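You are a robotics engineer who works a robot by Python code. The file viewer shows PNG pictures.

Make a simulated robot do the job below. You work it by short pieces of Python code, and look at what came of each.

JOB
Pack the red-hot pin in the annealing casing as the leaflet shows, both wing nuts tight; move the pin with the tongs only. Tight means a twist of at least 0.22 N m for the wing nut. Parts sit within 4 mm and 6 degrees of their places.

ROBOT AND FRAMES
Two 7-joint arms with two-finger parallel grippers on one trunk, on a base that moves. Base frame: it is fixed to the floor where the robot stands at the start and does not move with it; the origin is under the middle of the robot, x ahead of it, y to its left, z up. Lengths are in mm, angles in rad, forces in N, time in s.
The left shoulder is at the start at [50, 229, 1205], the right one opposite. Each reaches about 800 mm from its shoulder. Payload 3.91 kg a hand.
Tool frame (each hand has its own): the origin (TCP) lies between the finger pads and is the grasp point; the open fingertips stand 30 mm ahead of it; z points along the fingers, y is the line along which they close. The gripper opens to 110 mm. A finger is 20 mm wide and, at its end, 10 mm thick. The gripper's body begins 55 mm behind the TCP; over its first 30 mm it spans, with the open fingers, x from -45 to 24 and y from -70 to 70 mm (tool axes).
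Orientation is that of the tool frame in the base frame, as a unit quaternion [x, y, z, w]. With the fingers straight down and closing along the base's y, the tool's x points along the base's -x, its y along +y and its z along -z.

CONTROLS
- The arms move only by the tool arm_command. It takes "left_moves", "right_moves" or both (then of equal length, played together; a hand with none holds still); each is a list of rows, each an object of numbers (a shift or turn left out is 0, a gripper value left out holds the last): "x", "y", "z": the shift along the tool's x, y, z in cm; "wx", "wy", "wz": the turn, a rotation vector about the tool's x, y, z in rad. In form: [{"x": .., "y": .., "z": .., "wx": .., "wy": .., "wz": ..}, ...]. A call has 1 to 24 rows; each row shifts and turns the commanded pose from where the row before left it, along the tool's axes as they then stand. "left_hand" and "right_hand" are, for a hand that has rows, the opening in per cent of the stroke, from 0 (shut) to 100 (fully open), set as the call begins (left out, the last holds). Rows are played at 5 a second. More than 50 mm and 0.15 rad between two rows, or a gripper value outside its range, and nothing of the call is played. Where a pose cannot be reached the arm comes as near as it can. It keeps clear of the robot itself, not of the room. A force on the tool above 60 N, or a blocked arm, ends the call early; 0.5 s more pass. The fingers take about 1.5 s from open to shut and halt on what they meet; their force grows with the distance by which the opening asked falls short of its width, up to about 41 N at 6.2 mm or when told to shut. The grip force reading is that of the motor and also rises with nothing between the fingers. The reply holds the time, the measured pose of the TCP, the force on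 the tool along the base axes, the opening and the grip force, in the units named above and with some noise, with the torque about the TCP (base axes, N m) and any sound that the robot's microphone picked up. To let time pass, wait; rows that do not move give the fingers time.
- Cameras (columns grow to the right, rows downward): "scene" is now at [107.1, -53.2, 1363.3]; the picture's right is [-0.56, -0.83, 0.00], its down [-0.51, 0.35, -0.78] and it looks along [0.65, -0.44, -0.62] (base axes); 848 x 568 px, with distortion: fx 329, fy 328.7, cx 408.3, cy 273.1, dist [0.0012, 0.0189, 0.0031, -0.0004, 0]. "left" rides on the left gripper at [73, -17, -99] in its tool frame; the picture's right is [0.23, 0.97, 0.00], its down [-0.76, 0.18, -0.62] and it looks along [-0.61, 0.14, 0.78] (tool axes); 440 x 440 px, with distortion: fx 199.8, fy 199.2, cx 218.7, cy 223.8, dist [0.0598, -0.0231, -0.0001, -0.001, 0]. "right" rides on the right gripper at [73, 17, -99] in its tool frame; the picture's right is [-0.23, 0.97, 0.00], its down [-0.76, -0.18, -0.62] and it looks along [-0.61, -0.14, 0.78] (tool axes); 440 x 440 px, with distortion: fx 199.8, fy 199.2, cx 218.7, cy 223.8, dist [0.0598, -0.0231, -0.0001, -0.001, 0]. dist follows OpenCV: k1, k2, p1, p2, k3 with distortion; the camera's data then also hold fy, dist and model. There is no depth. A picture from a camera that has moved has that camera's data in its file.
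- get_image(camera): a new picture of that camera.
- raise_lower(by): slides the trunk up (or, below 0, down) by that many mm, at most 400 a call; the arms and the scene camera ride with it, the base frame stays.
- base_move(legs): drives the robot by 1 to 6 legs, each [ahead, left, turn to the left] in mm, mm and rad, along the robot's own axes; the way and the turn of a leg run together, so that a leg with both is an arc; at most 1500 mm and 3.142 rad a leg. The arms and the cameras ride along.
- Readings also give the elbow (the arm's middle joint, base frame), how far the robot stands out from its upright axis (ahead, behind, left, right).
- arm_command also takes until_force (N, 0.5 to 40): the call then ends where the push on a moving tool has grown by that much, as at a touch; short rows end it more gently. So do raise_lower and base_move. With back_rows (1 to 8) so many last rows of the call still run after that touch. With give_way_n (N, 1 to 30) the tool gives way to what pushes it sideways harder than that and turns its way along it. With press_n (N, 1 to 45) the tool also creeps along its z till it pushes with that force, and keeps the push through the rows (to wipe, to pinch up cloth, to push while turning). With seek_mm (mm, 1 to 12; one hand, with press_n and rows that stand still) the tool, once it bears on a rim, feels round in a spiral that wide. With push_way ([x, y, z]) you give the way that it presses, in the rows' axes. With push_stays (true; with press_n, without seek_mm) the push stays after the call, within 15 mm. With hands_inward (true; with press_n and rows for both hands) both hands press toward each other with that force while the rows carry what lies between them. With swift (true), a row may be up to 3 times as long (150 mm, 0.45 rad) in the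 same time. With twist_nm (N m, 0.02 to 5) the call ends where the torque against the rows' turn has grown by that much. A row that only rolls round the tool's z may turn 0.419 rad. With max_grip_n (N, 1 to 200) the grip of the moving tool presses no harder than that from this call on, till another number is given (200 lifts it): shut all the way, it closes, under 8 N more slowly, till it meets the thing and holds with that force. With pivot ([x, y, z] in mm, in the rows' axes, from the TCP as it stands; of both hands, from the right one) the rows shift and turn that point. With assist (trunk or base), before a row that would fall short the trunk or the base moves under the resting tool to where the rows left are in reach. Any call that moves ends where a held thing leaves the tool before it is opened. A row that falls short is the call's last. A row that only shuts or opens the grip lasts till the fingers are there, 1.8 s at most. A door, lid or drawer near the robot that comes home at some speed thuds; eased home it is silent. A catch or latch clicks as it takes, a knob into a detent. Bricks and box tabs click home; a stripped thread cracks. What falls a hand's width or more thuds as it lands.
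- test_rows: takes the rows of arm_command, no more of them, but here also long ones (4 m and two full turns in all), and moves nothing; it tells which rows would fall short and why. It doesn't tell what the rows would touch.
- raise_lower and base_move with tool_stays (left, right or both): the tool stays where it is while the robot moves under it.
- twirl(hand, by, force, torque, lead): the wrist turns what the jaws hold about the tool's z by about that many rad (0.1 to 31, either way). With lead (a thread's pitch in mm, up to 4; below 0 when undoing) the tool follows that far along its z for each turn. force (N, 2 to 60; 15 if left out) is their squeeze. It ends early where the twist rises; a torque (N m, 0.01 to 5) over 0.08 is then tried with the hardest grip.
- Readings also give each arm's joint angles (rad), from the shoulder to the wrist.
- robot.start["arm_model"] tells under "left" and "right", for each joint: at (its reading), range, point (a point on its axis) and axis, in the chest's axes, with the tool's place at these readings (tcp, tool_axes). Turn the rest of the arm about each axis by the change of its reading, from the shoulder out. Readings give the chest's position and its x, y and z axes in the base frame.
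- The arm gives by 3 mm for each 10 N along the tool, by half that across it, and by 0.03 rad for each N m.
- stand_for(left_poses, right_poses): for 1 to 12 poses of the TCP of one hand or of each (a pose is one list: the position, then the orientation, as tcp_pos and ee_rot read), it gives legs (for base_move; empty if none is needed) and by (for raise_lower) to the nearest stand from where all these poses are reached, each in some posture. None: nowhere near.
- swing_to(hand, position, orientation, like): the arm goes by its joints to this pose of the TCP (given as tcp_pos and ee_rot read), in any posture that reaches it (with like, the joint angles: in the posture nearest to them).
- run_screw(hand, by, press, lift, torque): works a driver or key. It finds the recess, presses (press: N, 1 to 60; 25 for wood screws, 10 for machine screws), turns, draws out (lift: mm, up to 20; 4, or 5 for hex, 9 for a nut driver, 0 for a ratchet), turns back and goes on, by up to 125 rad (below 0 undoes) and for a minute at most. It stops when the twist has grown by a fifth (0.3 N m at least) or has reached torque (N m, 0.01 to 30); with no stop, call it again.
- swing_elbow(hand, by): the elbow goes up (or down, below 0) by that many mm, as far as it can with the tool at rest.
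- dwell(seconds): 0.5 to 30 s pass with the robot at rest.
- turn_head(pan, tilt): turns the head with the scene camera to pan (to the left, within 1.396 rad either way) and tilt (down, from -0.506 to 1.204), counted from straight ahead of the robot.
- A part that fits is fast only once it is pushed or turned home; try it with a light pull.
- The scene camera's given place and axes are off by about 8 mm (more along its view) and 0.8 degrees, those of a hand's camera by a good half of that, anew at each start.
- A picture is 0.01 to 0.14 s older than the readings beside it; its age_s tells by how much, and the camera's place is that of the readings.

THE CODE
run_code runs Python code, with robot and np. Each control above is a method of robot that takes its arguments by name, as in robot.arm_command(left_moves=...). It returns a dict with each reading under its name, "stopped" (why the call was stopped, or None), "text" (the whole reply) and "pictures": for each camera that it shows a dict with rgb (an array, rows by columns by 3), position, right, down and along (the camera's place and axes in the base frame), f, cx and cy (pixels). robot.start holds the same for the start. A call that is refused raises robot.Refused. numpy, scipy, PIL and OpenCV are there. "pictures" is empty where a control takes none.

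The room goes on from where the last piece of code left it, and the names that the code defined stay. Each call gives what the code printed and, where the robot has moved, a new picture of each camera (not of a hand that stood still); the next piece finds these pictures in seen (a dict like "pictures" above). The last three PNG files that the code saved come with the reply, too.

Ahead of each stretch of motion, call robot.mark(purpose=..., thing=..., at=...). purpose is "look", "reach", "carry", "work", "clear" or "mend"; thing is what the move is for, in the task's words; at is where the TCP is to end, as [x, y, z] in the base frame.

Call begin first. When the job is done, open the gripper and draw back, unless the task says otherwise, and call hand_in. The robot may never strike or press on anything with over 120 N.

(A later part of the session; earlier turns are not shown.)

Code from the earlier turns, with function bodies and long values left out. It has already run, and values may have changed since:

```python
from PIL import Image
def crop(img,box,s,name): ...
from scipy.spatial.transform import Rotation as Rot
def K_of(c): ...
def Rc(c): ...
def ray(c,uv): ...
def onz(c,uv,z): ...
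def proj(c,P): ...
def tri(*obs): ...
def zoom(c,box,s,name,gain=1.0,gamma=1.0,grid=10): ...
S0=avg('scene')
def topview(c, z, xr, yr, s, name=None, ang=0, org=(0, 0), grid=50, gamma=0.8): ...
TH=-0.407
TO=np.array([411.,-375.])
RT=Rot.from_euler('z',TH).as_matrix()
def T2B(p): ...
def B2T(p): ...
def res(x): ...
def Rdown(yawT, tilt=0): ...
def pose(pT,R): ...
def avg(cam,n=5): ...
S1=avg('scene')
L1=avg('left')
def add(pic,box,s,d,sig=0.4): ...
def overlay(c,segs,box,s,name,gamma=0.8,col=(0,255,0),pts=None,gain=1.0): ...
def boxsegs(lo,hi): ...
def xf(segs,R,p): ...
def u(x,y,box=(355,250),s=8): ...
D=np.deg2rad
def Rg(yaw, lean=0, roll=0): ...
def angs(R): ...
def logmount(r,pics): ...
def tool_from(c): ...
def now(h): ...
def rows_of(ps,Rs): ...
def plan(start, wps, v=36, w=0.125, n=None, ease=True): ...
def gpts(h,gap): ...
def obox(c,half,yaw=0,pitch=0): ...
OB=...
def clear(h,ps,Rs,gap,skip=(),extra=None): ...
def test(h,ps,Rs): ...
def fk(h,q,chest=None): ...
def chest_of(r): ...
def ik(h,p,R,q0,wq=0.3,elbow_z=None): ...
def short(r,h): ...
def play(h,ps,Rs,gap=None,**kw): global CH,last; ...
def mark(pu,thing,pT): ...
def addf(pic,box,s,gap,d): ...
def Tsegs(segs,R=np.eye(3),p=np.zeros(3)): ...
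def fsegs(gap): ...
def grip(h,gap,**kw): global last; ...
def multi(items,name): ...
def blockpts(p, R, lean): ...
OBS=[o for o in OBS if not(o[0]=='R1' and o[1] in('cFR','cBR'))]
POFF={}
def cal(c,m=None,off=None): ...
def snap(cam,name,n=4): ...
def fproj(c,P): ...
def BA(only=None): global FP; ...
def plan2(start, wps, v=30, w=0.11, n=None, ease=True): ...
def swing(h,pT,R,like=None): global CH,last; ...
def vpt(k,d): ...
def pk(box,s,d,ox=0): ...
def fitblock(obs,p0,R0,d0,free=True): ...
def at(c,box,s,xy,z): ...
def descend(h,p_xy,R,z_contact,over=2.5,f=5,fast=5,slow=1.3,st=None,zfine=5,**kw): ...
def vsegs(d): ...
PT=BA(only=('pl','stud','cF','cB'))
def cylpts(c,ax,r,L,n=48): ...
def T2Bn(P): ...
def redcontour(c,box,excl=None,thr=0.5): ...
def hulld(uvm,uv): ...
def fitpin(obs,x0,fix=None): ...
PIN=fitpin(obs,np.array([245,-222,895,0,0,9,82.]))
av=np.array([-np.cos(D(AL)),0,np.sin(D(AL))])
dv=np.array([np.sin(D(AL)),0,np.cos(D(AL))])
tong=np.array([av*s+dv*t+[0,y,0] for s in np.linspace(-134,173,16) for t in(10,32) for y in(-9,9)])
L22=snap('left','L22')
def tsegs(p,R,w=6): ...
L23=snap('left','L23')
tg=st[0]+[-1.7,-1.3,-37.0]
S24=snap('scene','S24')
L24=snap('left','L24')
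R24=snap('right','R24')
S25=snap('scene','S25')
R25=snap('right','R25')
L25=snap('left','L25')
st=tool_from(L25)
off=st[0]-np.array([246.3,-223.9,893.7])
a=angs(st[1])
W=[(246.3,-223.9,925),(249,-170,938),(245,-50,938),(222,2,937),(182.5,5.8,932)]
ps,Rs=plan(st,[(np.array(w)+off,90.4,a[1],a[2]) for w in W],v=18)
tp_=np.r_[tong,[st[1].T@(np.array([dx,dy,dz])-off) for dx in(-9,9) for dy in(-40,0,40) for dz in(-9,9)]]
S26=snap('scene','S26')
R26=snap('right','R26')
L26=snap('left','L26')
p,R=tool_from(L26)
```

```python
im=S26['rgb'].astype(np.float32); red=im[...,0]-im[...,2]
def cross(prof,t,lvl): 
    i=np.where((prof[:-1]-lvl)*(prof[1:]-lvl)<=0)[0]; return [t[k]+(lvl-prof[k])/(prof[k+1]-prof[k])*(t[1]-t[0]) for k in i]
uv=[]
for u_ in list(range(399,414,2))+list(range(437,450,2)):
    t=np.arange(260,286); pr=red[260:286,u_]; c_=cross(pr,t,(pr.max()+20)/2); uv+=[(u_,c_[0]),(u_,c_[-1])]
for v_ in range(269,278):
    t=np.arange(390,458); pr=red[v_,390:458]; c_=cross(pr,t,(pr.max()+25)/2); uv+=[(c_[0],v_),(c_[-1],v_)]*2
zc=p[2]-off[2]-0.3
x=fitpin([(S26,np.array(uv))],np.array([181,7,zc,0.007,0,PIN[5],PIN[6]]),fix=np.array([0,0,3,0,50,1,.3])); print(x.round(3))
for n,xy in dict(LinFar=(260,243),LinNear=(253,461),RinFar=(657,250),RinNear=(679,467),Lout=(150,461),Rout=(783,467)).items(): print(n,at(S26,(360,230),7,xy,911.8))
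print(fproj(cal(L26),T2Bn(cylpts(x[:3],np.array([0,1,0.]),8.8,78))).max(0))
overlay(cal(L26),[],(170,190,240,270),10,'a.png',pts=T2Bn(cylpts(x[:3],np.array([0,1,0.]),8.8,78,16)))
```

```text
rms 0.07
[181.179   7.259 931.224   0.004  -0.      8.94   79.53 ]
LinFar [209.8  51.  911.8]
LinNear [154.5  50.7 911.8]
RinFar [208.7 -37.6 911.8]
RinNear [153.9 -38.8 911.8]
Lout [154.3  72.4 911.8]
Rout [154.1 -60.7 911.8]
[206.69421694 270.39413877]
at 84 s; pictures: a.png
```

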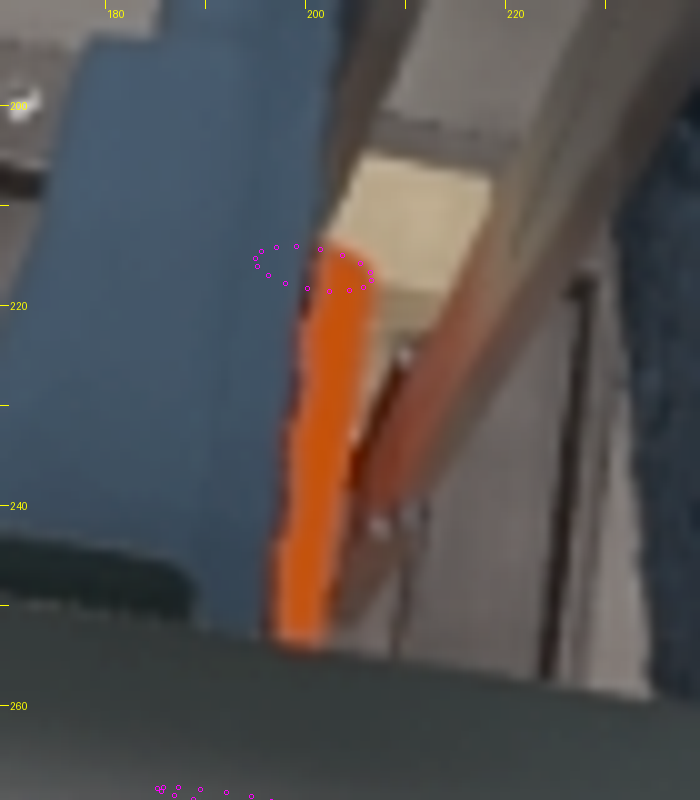

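```python
st=tool_from(L26)
r=descend('left',st[0][:2]+[0.7,-1.0],st[1],st[0][2]-42.1,st=st,fast=4.5,f=3.5,zfine=4,slow=1.0)
S27=snap('scene','S27'); L27=snap('left','L27'); p,R=tool_from(L27); print(p,st[0]-p)
multi([(cal(S27),(360,230,490,320),7),(cal(L27),(170,190,240,270),7)],'a.png')
```

```text
left t 87.2 stop: stopped in row 16 (left hand): the force on the tool changed by as much as was asked; the commanded pose now lies on the row's line, as far along as the tool got tcp [ 181.5   23.7 1054.8] [90.3 56.9  0. ] F [ 0.4  0.1 -2.9] T [ 0.05 -0.07 -0.01] gap 22.1 grip 39.4 q [1.222, 0.819, -1.347, 2.162, -1.452, 0.723, -0.401] elb [  83.  468. 1132.]
    ["left joints allow a turn about the tool's z of: [2.618, -5.411]", "stopped in row 16 (left hand): the force on the tool changed by as much as was asked; the commanded pose now lies on the row's line, as far along as the tool got"]
[ 180.44575814   24.57107111 1055.73145117] [-0.63689909  1.63361943 41.79572979]
at 87 s; pictures: scene, left, a.png
```

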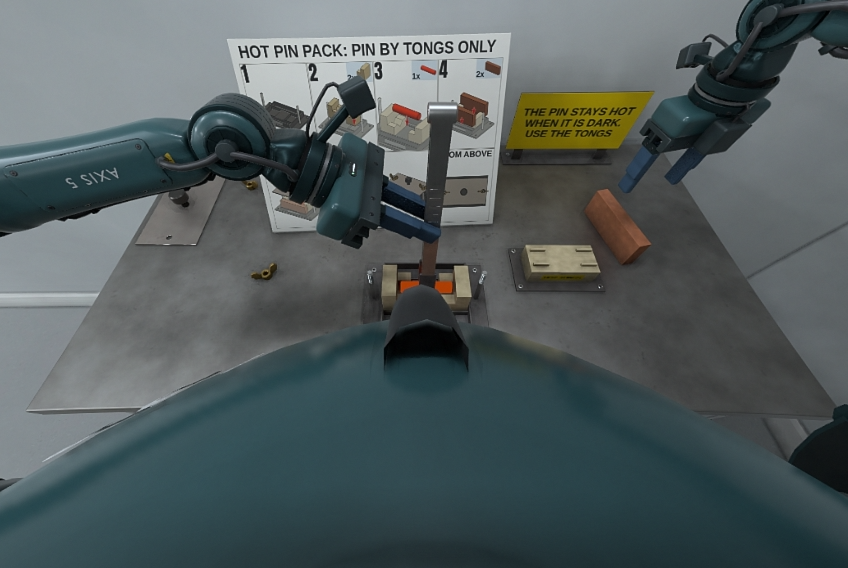

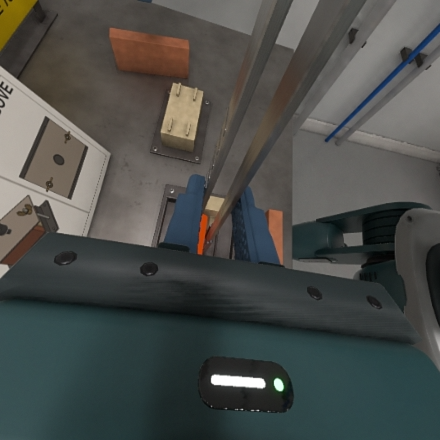

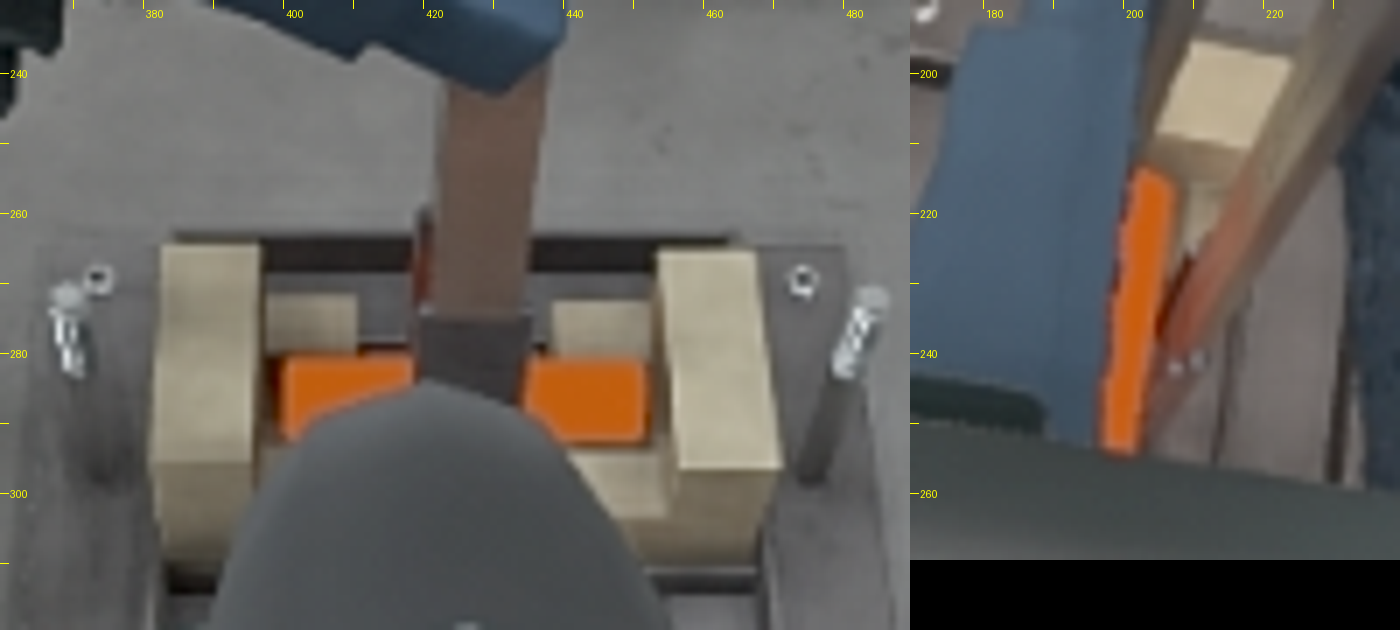

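```python
mark('clear','red-hot pin (tongs let go)',p+[0,0,45])
r=grip('left',27.5)
st=now('left')
r=play('left',[st[0]+[0,0,d] for d in(0,2,6,12,22,34,42)],[st[1]]*7)
r=grip('left',0)
S28=snap('scene','S28'); L28=snap('left','L28'); p,R=tool_from(L28); print(p,angs(R))
overlay(cal(S28),tsegs(p,R,7),(360,20,490,320),3.5,'a.png')
multi([(cal(L22),(170,20,330,270),4),(cal(L28),(170,20,330,270),4)],'b.png')
```

```text
left t 88.0 stop: None tcp [ 181.5   23.5 1054.5] [90.3 56.9  0. ] F [1.3 0.9 1.2] T [0.06 0.01 0.02] gap 27.9 grip 2.5 q [1.222, 0.817, -1.347, 2.161, -1.454, 0.723, -0.401] elb [  83.  468. 1132.]
    ["left joints allow a turn about the tool's z of: [2.618, -5.411]"]
left t 90.4 stop: None tcp [ 180.2   24.1 1096.8] [90.2 56.9 -0.1] F [-0.5  0.3 -2. ] T [0.04 0.03 0.  ] gap 27.9 grip 2.7 q [1.3, 0.812, -1.286, 2.175, -1.391, 0.787, -0.337] elb [  88.  463. 1150.]
    ["left joints allow a turn about the tool's z of: [2.618, -5.236]"]
left t 91.6 stop: None tcp [ 180.5   24.2 1096.4] [90.4 57.2 -0. ] F [ 0.9  0.3 -2.2] T [ 0.06 -0.02  0.  ] gap 12.7 grip 37.1 q [1.295, 0.812, -1.285, 2.173, -1.389, 0.784, -0.342] elb [  88.  465. 1151.]
    ["left joints allow a turn about the tool's z of: [2.618, -5.236]"]
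[ 181.56745573   24.88199411 1095.77758934] [90.31334726 57.16937052 -0.08186861]
at 92 s; pictures: scene, left, a.png, b.png
```

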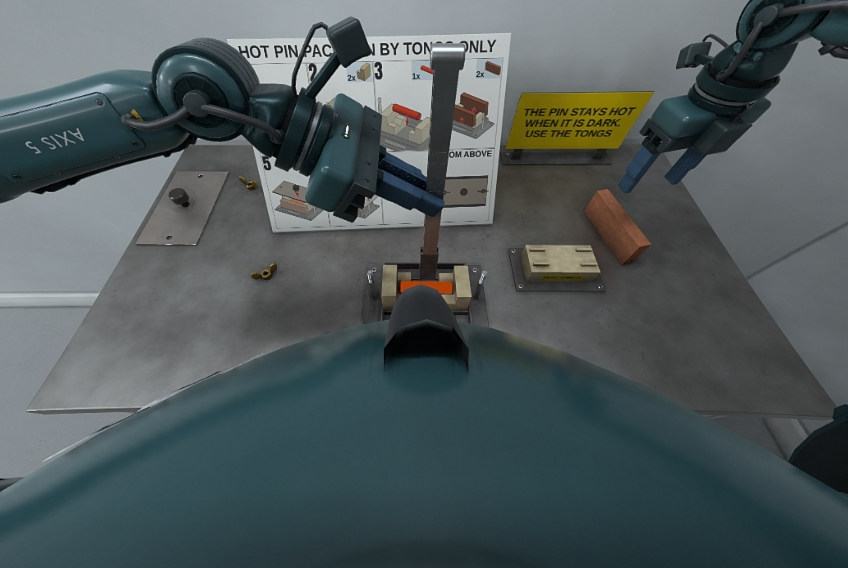

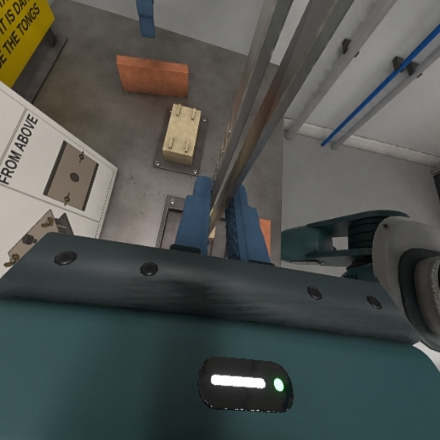

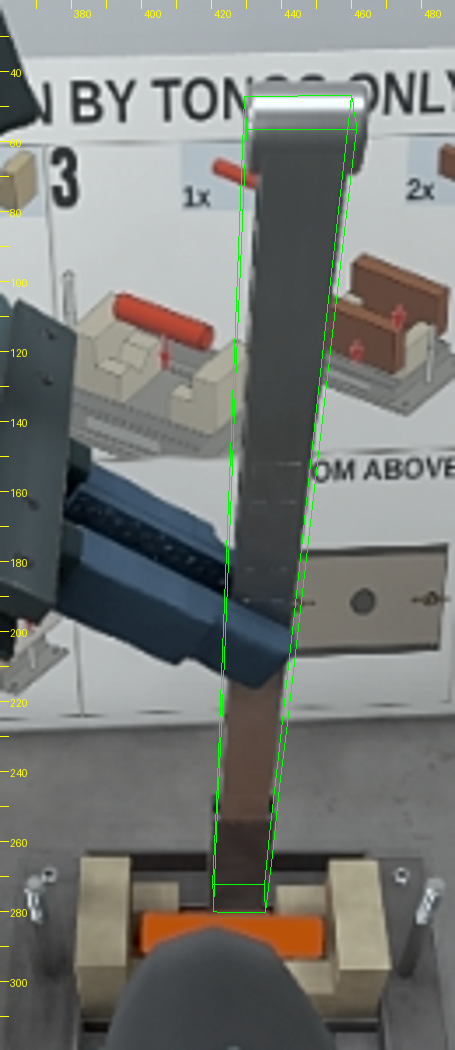

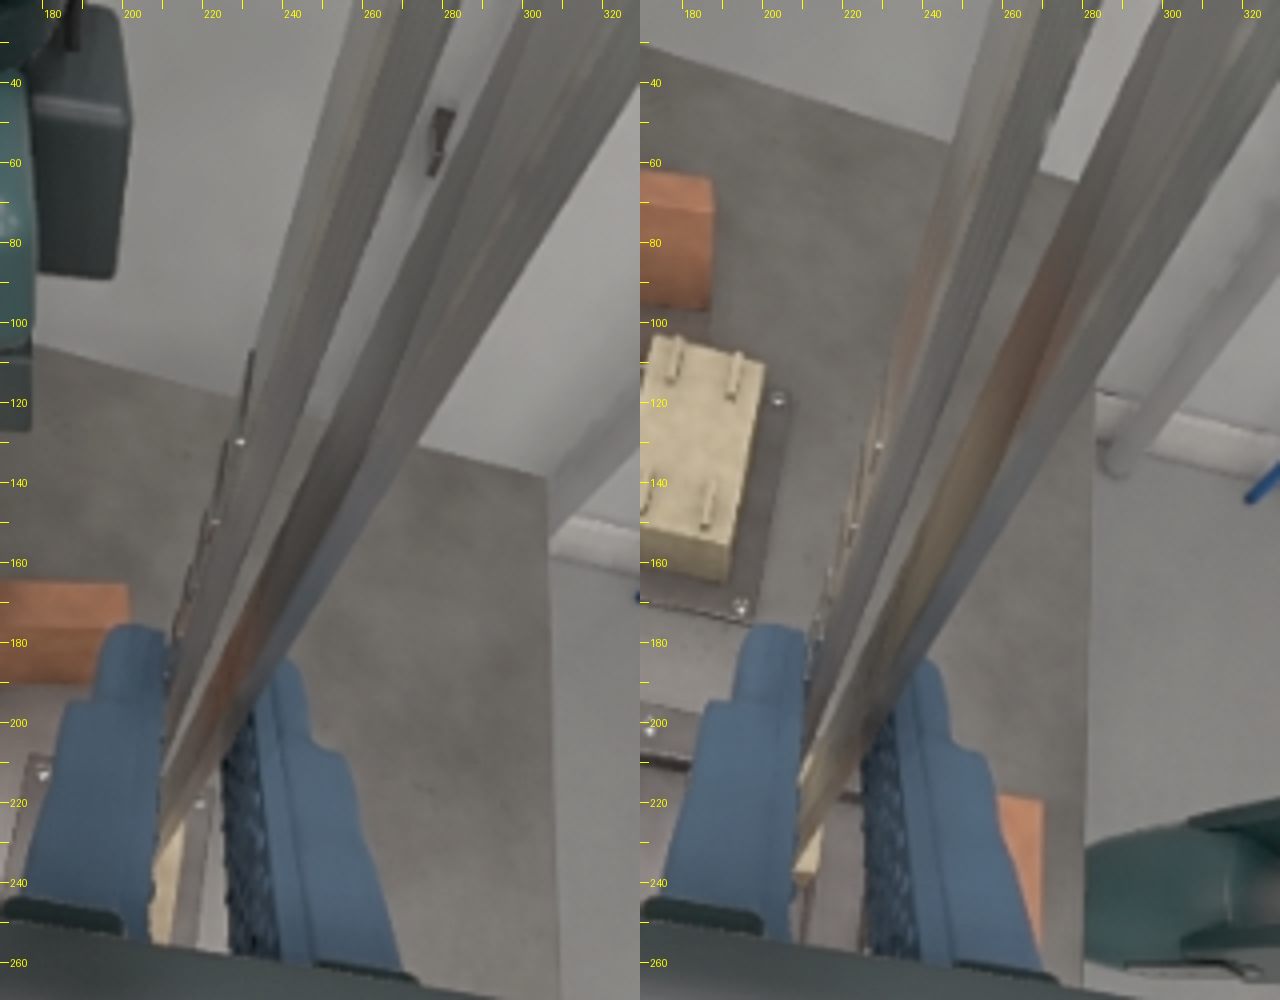

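```python
st=tool_from(L28); gb=np.array([158,294.5,882.0])
ps,Rs=plan(st,[(st[0]+[0,5,30],90.3,54),((185,150,1075),90,15),((165,275,975),89.9,-22),(gb+[0,0,35],89.8,-32.9),(gb+[0,0,9],89.8,-32.9)],v=30,w=0.105)
OB['pin']=obox((182,6,889),(9,40,9))
print(len(ps),clear('left',ps[1:],Rs[1:],13,extra=tong),test('left',ps,Rs))
```

```text
19 {'studL': 3.5, 'table': 6.7, 'V2': 29.3, 'nut1': 31.6} every row is in reach
at 92 s; pictures: scene
```

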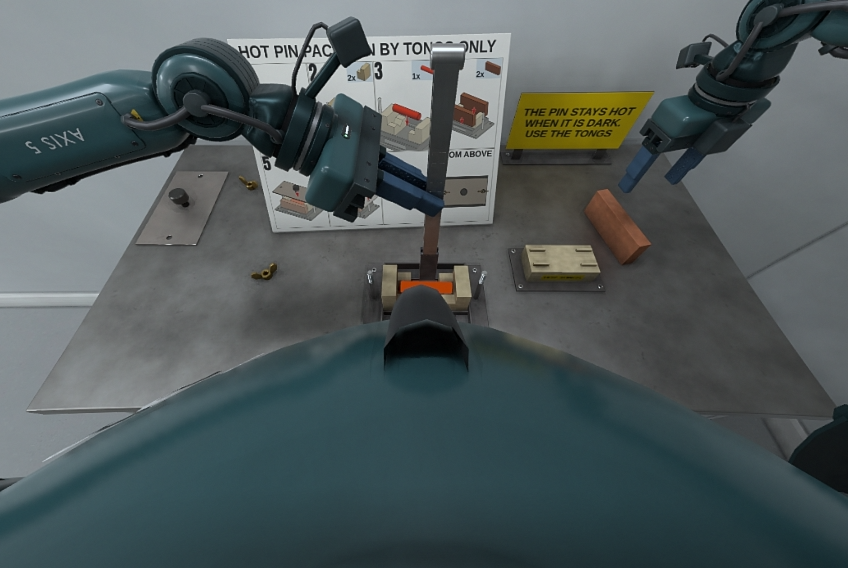

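```python
ps,Rs=plan(st,[(st[0]+[0,4,42],90.3,54),((185,125,1125),90,25),((168,265,990),89.9,-18),(gb+[0,0,35],89.8,-32.9),(gb+[0,0,9],89.8,-32.9)],v=30,w=0.105)
cl=clear('left',ps[1:],Rs[1:],13,extra=tong); print(len(ps),cl,test('left',ps,Rs))
if cl.get('studL',40)>15:
    mark('carry','tongs back to their place',gb)
    r=play('left',ps,Rs)
    if not r['stopped']:
        st=now('left')
        r=descend('left',st[0][:2],st[1],882.0,st=st,f=3,over=1.5,zfine=9,slow=1.5)
```

```text
20 {'studL': 23.3, 'table': 6.7, 'nut1': 31.6} every row is in reach
left t 96.0 stop: None tcp [157.6 296.4 891.7] [ 89.9 -33.   -0.1] F [ 0.6 -0.2 -1.8] T [-0.03  0.01  0.02] gap 12.7 grip 37.1 q [1.443, 0.794, -1.991, 2.121, -2.021, 1.763, -0.15] elb [  95.  462. 1165.]
    ["left joints allow a turn about the tool's z of: [2.967, -3.316]"]
left t 98.1 stop: stopped in row 8 (left hand): the force on the tool changed by as much as was asked; the commanded pose now lies on the row's line, as far along as the tool got tcp [156.4 295.  883. ] [ 89.9 -33.   -0.1] F [ 0.2  0.1 -1.9] T [-0.05  0.01 -0.04] gap 12.7 grip 36.5 q [1.424, 0.785, -1.998, 2.107, -2.037, 1.749, -0.145] elb [  98.  460. 1164.]
    ["left joints allow a turn about the tool's z of: [2.967, -3.316]", "stopped in row 8 (left hand): the force on the tool changed by as much as was asked; the commanded pose now lies on the row's line, as far along as the tool got"]
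at 98 s; pictures: scene, left
```

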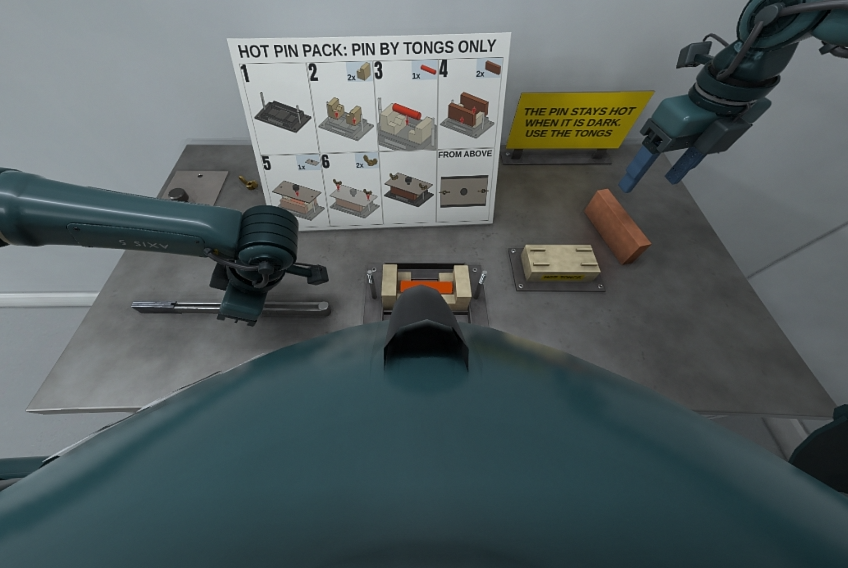

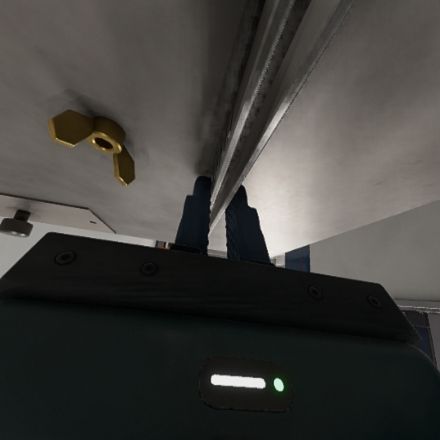

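```python
b1=[PT[k] for k in('b1FL','b1FR','b1BL','b1BR')]; cb1=np.mean(b1,0); v=b1[0]+b1[2]-b1[1]-b1[3]; yb1=np.degrees(np.arctan2(v[1],v[0])); print(cb1,yb1)
mark('clear','tongs',(157,295,930))
r=grip('left',58)
st=now('left')
OB['tongs']=obox((157,315,861),(40,155,11))
ps,Rs=plan(st,[(st[0]+[0,-3,45],89.9,-30),((125,200,985),90.5,-10),((80,50,985),yb1,0),((cb1[0],cb1[1],955),yb1,0)],v=34)
print(len(ps),clear('left',ps[2:],Rs[2:],58),test('left',ps+[np.r_[cb1[:2],915],np.array([139,6,960.]),np.array([139,6,922.])],Rs+[Rs[-1]]*3))
```

```text
[ 71.3952414    4.75486745 904.61665943] 92.65980864792353
left t 98.9 stop: None tcp [156.1 294.9 883.4] [ 89.7 -33.4  -0.1] F [ 0.4 -0.1  0.1] T [-0.    0.03  0.03] gap 58.3 grip 0.0 q [1.424, 0.78, -2.0, 2.107, -2.039, 1.756, -0.141] elb [  96.  460. 1162.]
    ["left joints allow a turn about the tool's z of: [2.967, -3.316]"]
14 {'brick1': 25.9} every row is in reach
at 99 s; pictures: scene, left
```

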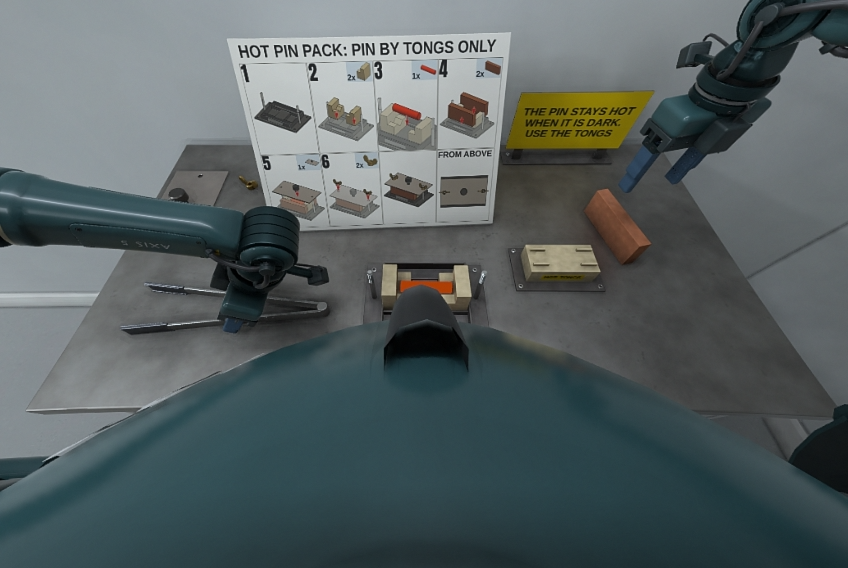

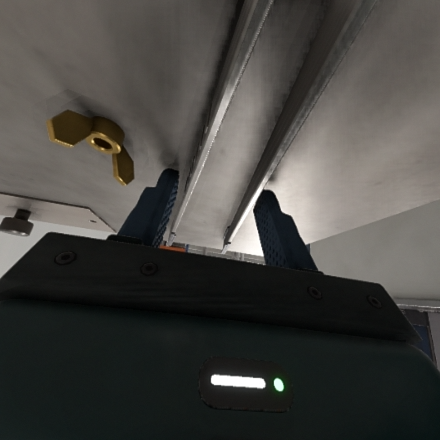

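```python
mark('reach','near brick',np.r_[cb1[:2],915])
r=play('left',ps,Rs)
L29=snap('left','L29'); S29=snap('scene','S29'); p,R=tool_from(L29); print(p,angs(R))
overlay(cal(L29),[],(60,20,300,270),4.5,'a.png',pts=[T2B(PT[k]) for k in('b1FL','b1FR','b1BL','b1BR','studR','cFR','cBR')],gamma=0.7)
```

```text
left t 102.0 stop: None tcp [ 72.3   5.6 954.4] [92.7 -0.1 -0.1] F [-0.2 -0.4 -0.5] T [-0.01 -0.02  0.01] gap 58.3 grip 0.1 q [1.436, 0.173, -1.677, 2.149, -1.751, 1.536, 0.461] elb [ 175.  288. 1160.]
    ["left joints allow a turn about the tool's z of: [3.491, -2.618]"]
[ 72.74037789   5.37675385 954.1912964 ] [92.816442   -0.04856162 -0.14307359]
at 102 s; pictures: scene, left, a.png
```

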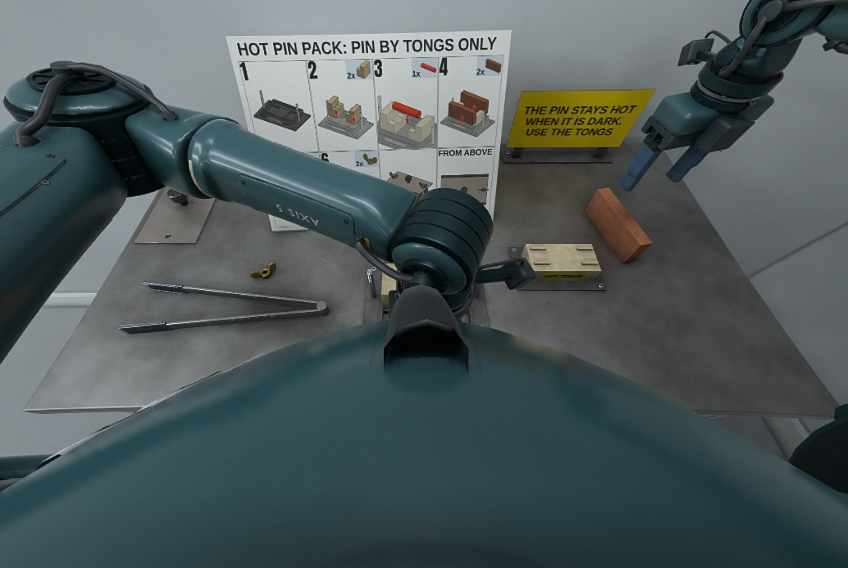

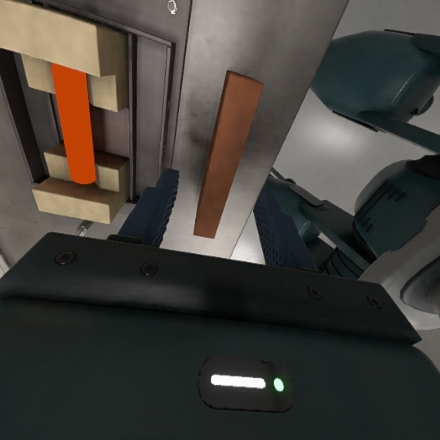

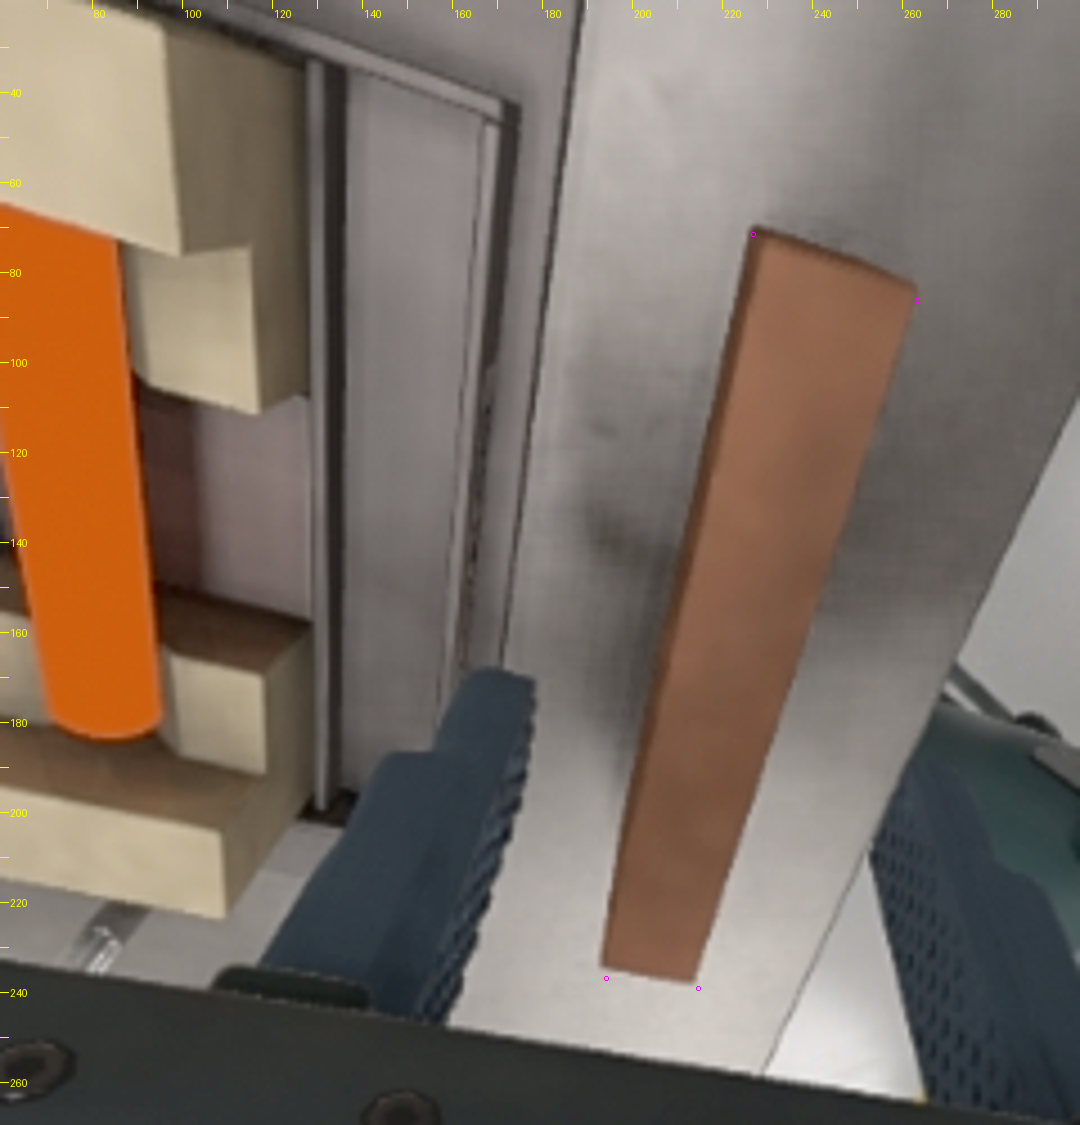

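```python
add('L29',(60,20),4.5,dict(b1BR=(764,238),b1FR=(918,290),b1BL=(601,966),b1FL=(694,984)),sig=0.3)
OBS.append(('L29','cFR',np.array([172.5,6.]),0.6))
add('R15',(130,100),6,dict(b1BLb=(20,660)))
PT=BA(only=('b1',))
for z in (904,905.5): print([at(L29,(60,20),4.5,xy,z) for xy in[(764,238),(918,290),(601,966),(694,984)]])
topview(cal(L29),873.5,(40,170),(-80,85),7,'a.png',ang=TH,org=TO,grid=10,gamma=0.6)
```

```text
scene [-0.0058 -0.0109 -0.0055 -1.7605 -1.1086 -3.5041]
left [-0.0031  0.0032 -0.0007 -0.3618  2.1922 -0.5471]
right [ 0.0032  0.0036  0.001  -4.694  -9.9049 -0.7257]
{'S0': [-0.2, 0.0, -0.3], 'R0': [0.1, 0.2, -0.2], 'S1': [0.2, 0.1, 0.2], 'R1': [-0.2, -0.1, -0.0], 'L1': [-0.2, 0.2, 0.2], 'L2': [0.2, 0.3, -0.0], 'L3': [-0.4, -0.1, -0.2], 'L4': [-0.2, -0.2, 0.3], 'S4': [0.0, -0.0, 0.0], 'R4': [0.0, 0.0, -0.0], 'L5': [0.2, -0.2, -0.1], 'L9': [0.0, -0.4, -0.1], 'R10': [-0.1, -0.1, 0.2], 'R13': [-0.1, -0.1, 0.2], 'R15': [1.0, -0.1, -0.2], 'L29': [-0.2, 0.5, 0.2]}
rms 0.52 finger [ 9.38 29.42  1.  ]
[]
b1FL [ 58.7  70.4 905.1] [0.6 0.6 1.1]
b1FR [ 62.7 -61.6 903.7] [0.5 0.5 1.2]
b1BR [ 84.7 -61.2 904.6] [0.5 0.5 1.2]
b1BL [ 80.1  70.9 905.1] [0.6 0.7 1.1]
b1FLb [ 60.1  68.9 849.3] [1.4 0.8 2.1]
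b1FRb [ 63.4 -61.8 850.3] [1.7 1.3 2.9]
[array([ 84.6, -61.1, 904. ]), array([ 62.8, -61.6, 904. ]), array([ 80. ,  71.7, 904. ]), array([ 58.5,  71.4, 904. ])]
[array([ 84.7, -61.2, 905.5]), array([ 63.1, -61.6, 905.5]), array([ 80.2,  70.4, 905.5]), array([ 58.8,  70. , 905.5])]
at 102 s; pictures: a.png
```

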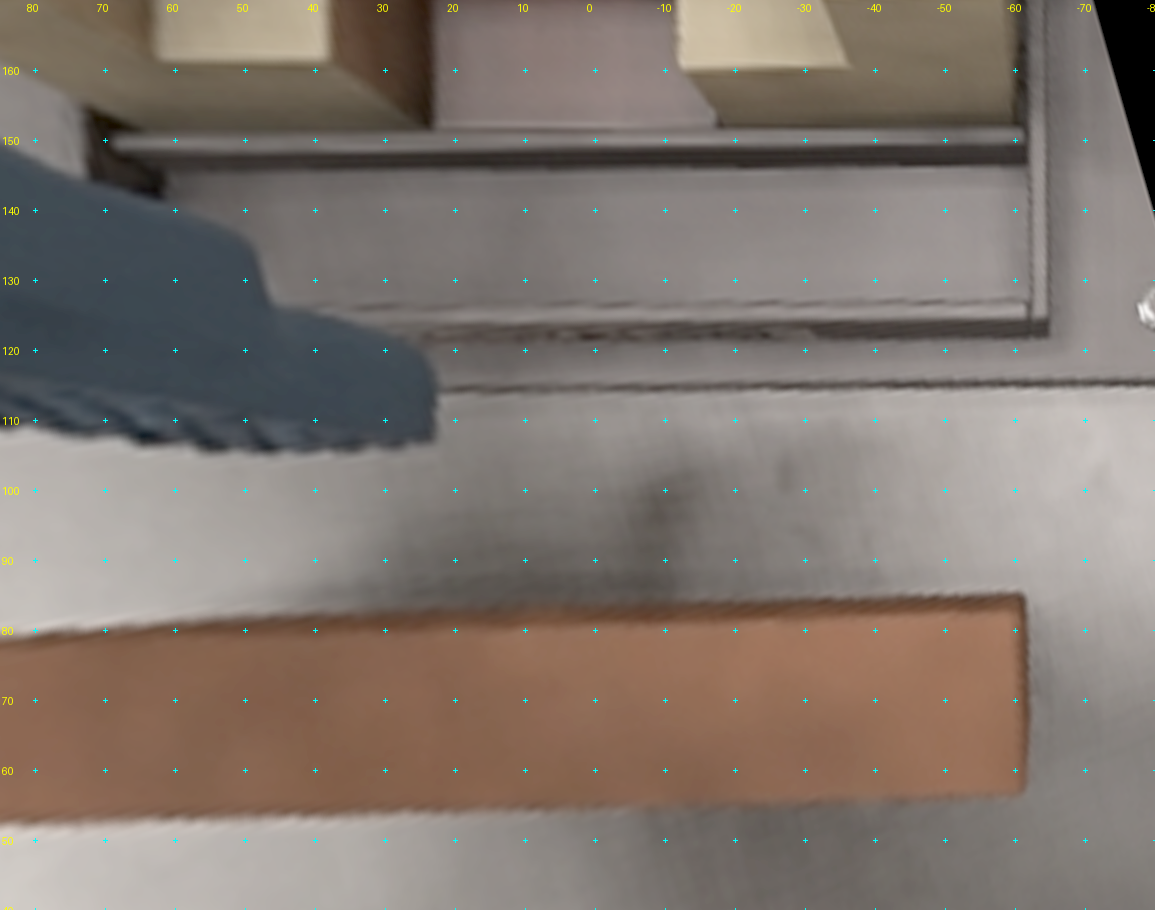

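```python
g=np.array([71.5,4.6,914.5]); p,R=tool_from(L29); p=p+RT.T@POFF['L29'][3:]
ps,Rs=plan((p,R),[(g+[0,0,18],91.85,0),(g,91.85,0)],v=14)
r=play('left',ps,Rs,gap=40)
r=grip('left',0)
L30=snap('left','L30'); st=tool_from(L30); print(st[0],angs(st[1]))
tg=np.array([138.4,5.45,914.5+6.8+26])
ps,Rs=plan((g,st[1]),[(g+[2,0,26],91.7,0),((110,5.2,953),91,0),(tg,90.55,0)],v=14)
mark('carry','near brick to the front slot',tg-[0,0,26])
r=play('left',ps,Rs)
L31=snap('left','L31'); p,R=tool_from(L31); print(p,angs(R))
zoom(L31,(130,0,330,270),4.5,'a.png',gamma=0.6)
```

```text
left t 103.4 stop: None tcp [ 70.8   3.3 916.5] [91.9 -0.2  0.4] F [-0.2  0.5  0.2] T [ 0.02  0.04 -0.04] gap 40.3 grip 0.1 q [1.372, 0.162, -1.778, 2.108, -1.869, 1.473, 0.443] elb [ 171.  287. 1140.]
    ["left joints allow a turn about the tool's z of: [3.491, -2.793]"]
left t 104.2 stop: None tcp [ 70.5   3.4 916.6] [91.9 -0.1  0.3] F [-1.1 -0.2  0.1] T [-0.02  0.04  0.03] gap 21.6 grip 41.0 q [1.372, 0.162, -1.778, 2.108, -1.868, 1.473, 0.442] elb [ 171.  287. 1140.]
    ["left joints allow a turn about the tool's z of: [3.491, -2.793]"]
[ 71.30072749   3.51041011 916.20954359] [92.05028643 -0.0728144   0.24763474]
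left t 106.2 stop: None tcp [138.4   5.1 950.4] [90.1  0.1  0.1] F [-0.5 -0.4 -4.4] T [-0.01 -0.02  0.  ] gap 21.6 grip 41.0 q [1.447, 0.223, -1.679, 1.969, -1.74, 1.492, 0.187] elb [ 174.  303. 1165.]
    ["left joints allow a turn about the tool's z of: [3.142, -2.967]"]
[138.23005643   6.27173414 948.95261977] [90.19199875  0.08335707  0.09929075]
at 106 s; pictures: scene, left, a.png
```

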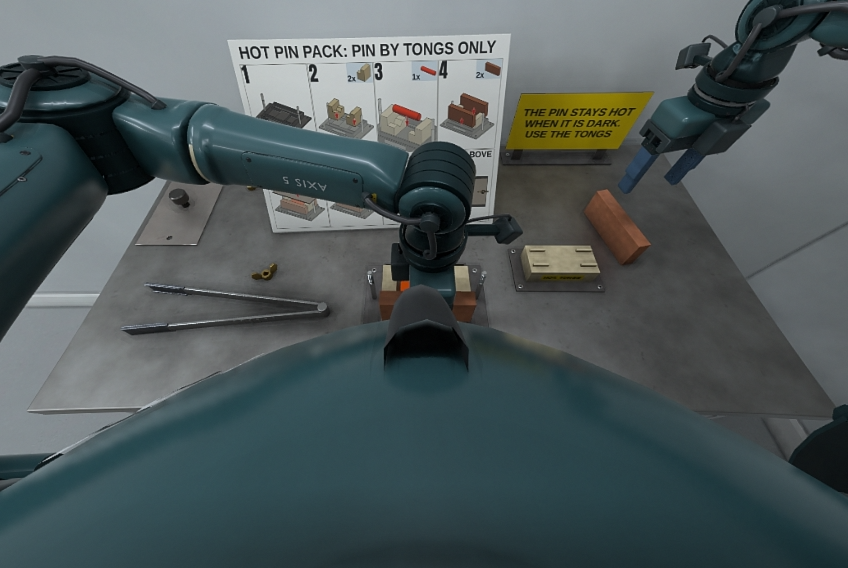

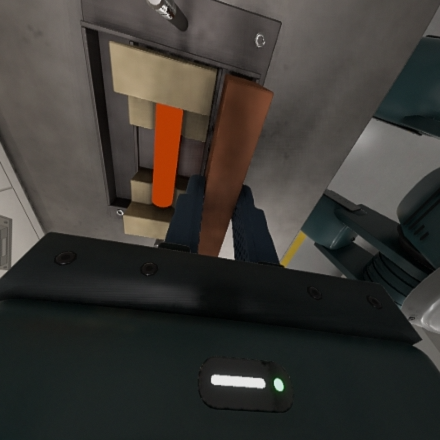

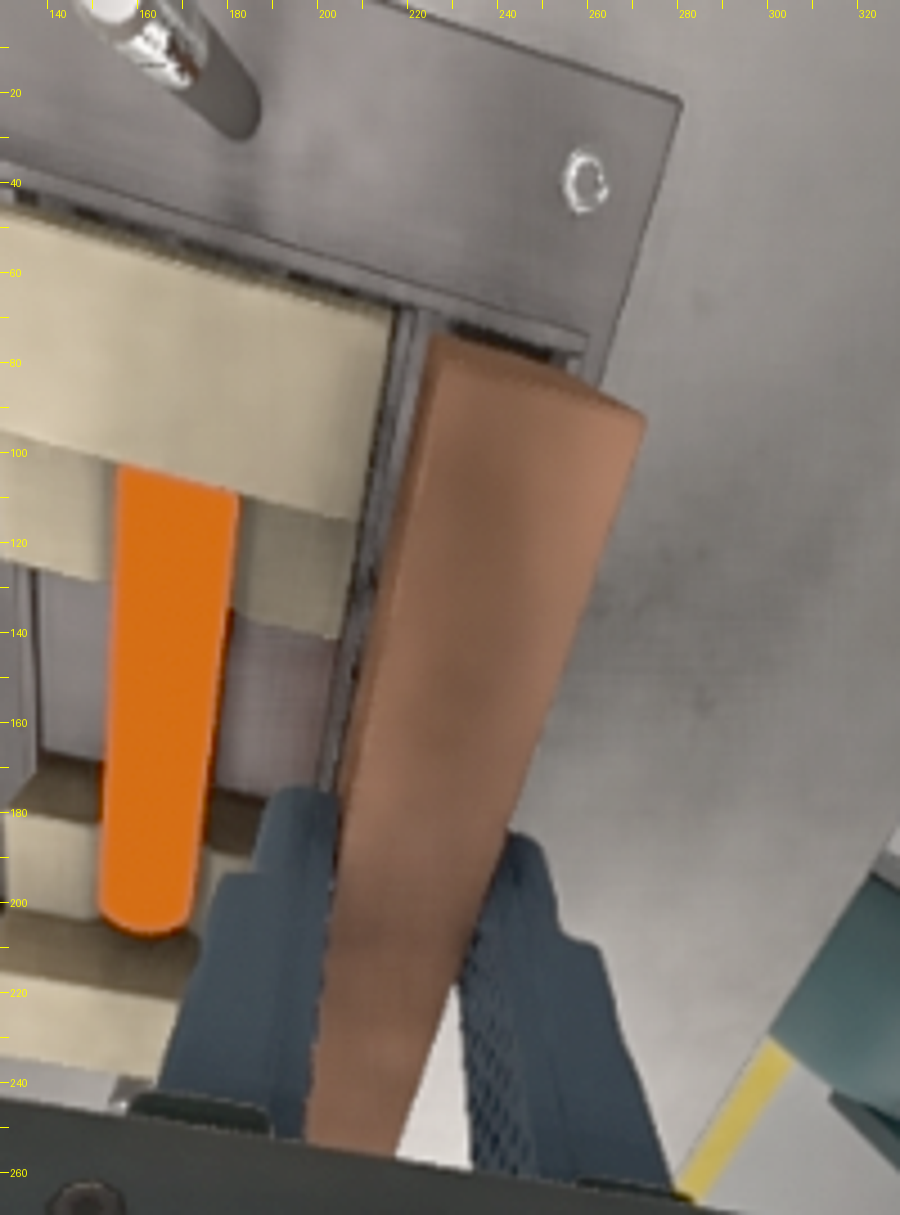

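```python
def tv3(c,zs,xr,yr,s,name,vert=True):
    im=[topview(cal(c),z,xr,yr,s,ang=TH,org=TO,grid=5,gamma=0.55) for z in zs]
    if vert:
        o=Image.new('RGB',(im[0].width,im[0].height*len(im)))
        for i,m in enumerate(im): o.paste(m,(0,i*m.height))
    else:
        o=Image.new('RGB',(im[0].width*len(im),im[0].height))
        for i,m in enumerate(im): o.paste(m,(i*m.width,0))
    o.save(name)
tv3(L31,[873.5,882.5,937.5],(118,160),(-72,70),9,'a.png')
```

```text
at 106 s; pictures: a.png
```

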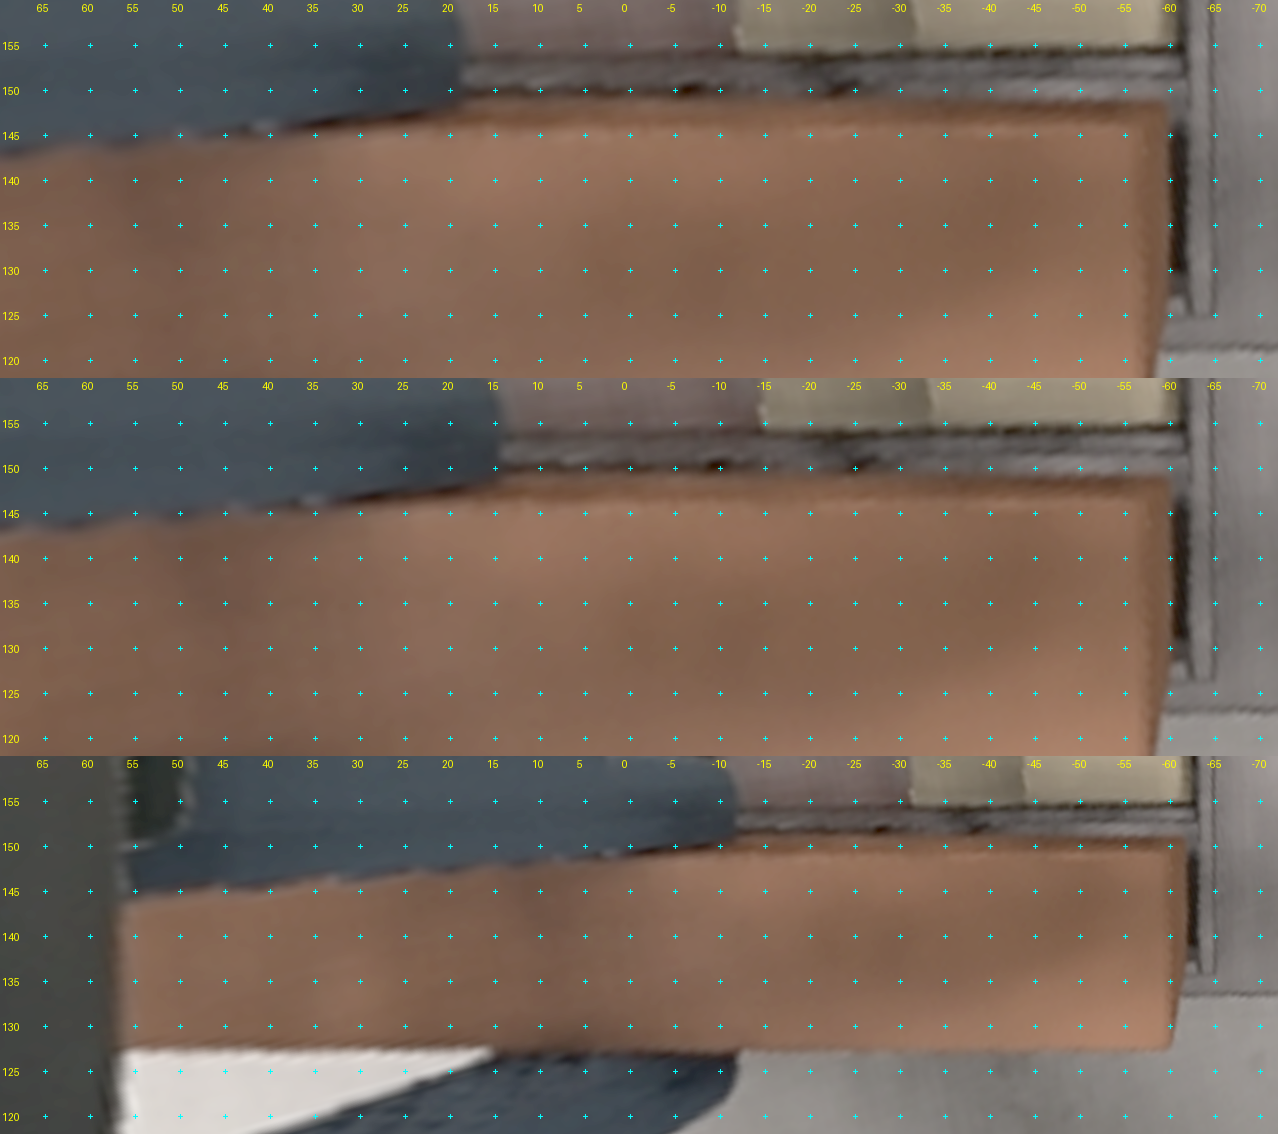

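```python
st=tool_from(L31); Rn=Rot.from_euler('z',D(0.65)).as_matrix()@st[1]
r=descend('left',st[0][:2]+[0.2,-0.5],Rn,st[0][2]-26.2,st=st,fast=3,f=8,zfine=3.5,slow=1.3)
L32=snap('left','L32'); p,R=tool_from(L32); print(p,st[0]-p)
```

```text
left t 108.9 stop: None tcp [137.4   4.6 921.7] [90.6 -0.   0.2] F [-0.6 -1.2  0.8] T [0.13 0.11 0.06] gap 21.6 grip 40.5 q [1.4, 0.213, -1.728, 1.941, -1.801, 1.454, 0.192] elb [ 168.  301. 1151.]
    ["left joints allow a turn about the tool's z of: [3.142, -2.967]"]
[137.03481597   3.62628039 921.32234779] [ 1.19524046  2.64545375 27.63027199]
at 109 s; pictures: scene, left
```

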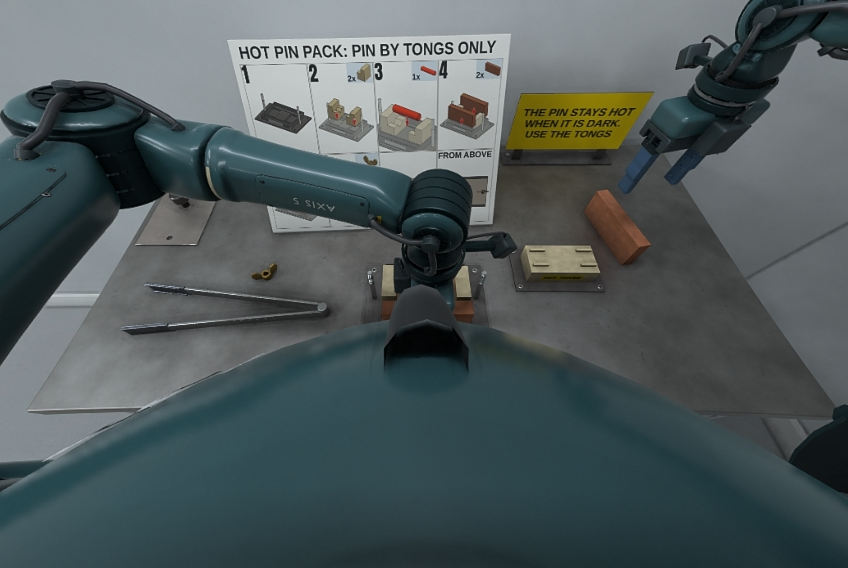

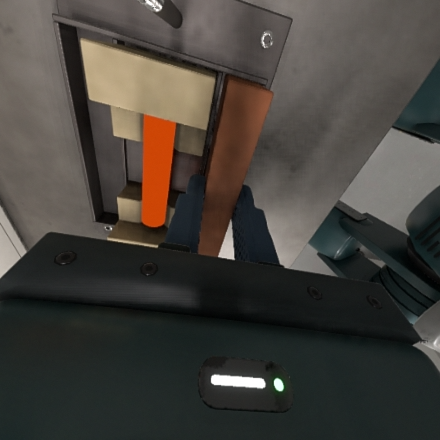

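```python
mark('clear','near brick',(137,4,975))
r=grip('left',29)
st=now('left'); OB['brick1']=obox((138.5,5.5,884),(11,66,28))
kn=(PT['holeN']+PT['holeFa'])/2; v=PT['holeFa']-PT['holeN']; ylid=np.degrees(np.arctan2(v[1],v[0])); print(kn,ylid,np.linalg.norm(v))
c=cal(S1); ktop=tri((c,(115+373/6-.5,155+230/6-.5)),(cal(L1),(130+712/5-.5,935/5-.5)),(cal(S0),(200+243/6-.5,200+254/6-.5))); print(B2T(ktop[0]),ktop[1])
ps,Rs=plan(st,[(st[0]+[0,0,48],90.6,0),((175,130,1000),90.6,0),((340,420,985),90.7,0),((kn[0],kn[1],950),90.7,0)],v=40)
print(len(ps),clear('left',ps[2:],Rs[2:],50),test('left',ps+[np.r_[kn[:2],890]],Rs+[Rs[-1]]))
print(test('left',[st[0],np.array([300,300,1000.]),np.array([444.5,367,940]),np.array([444.5,367,882])],[st[1]]+[Rg(130)]*3))
```

```text
left t 109.5 stop: None tcp [137.1   6.  920.3] [90.6  0.3  0.1] F [-0.4 -0.7 -0.1] T [-0.01  0.01  0.  ] gap 29.2 grip 0.1 q [1.395, 0.222, -1.73, 1.944, -1.808, 1.445, 0.188] elb [ 168.  299. 1147.]
    ["left joints allow a turn about the tool's z of: [3.142, -2.967]"]
[391.88344492 485.17615836 854.81792646] 0.5399752837613195 168.75112728630748
[391.63091288 484.69845885 884.26611313] [np.float64(1.2), np.float64(0.8), np.float64(0.6)]
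18 {'leafback': 19.3, 'studL': 29.1, 'knob': 28.9} every row is in reach
every row is in reach
at 110 s; pictures: scene, left
```

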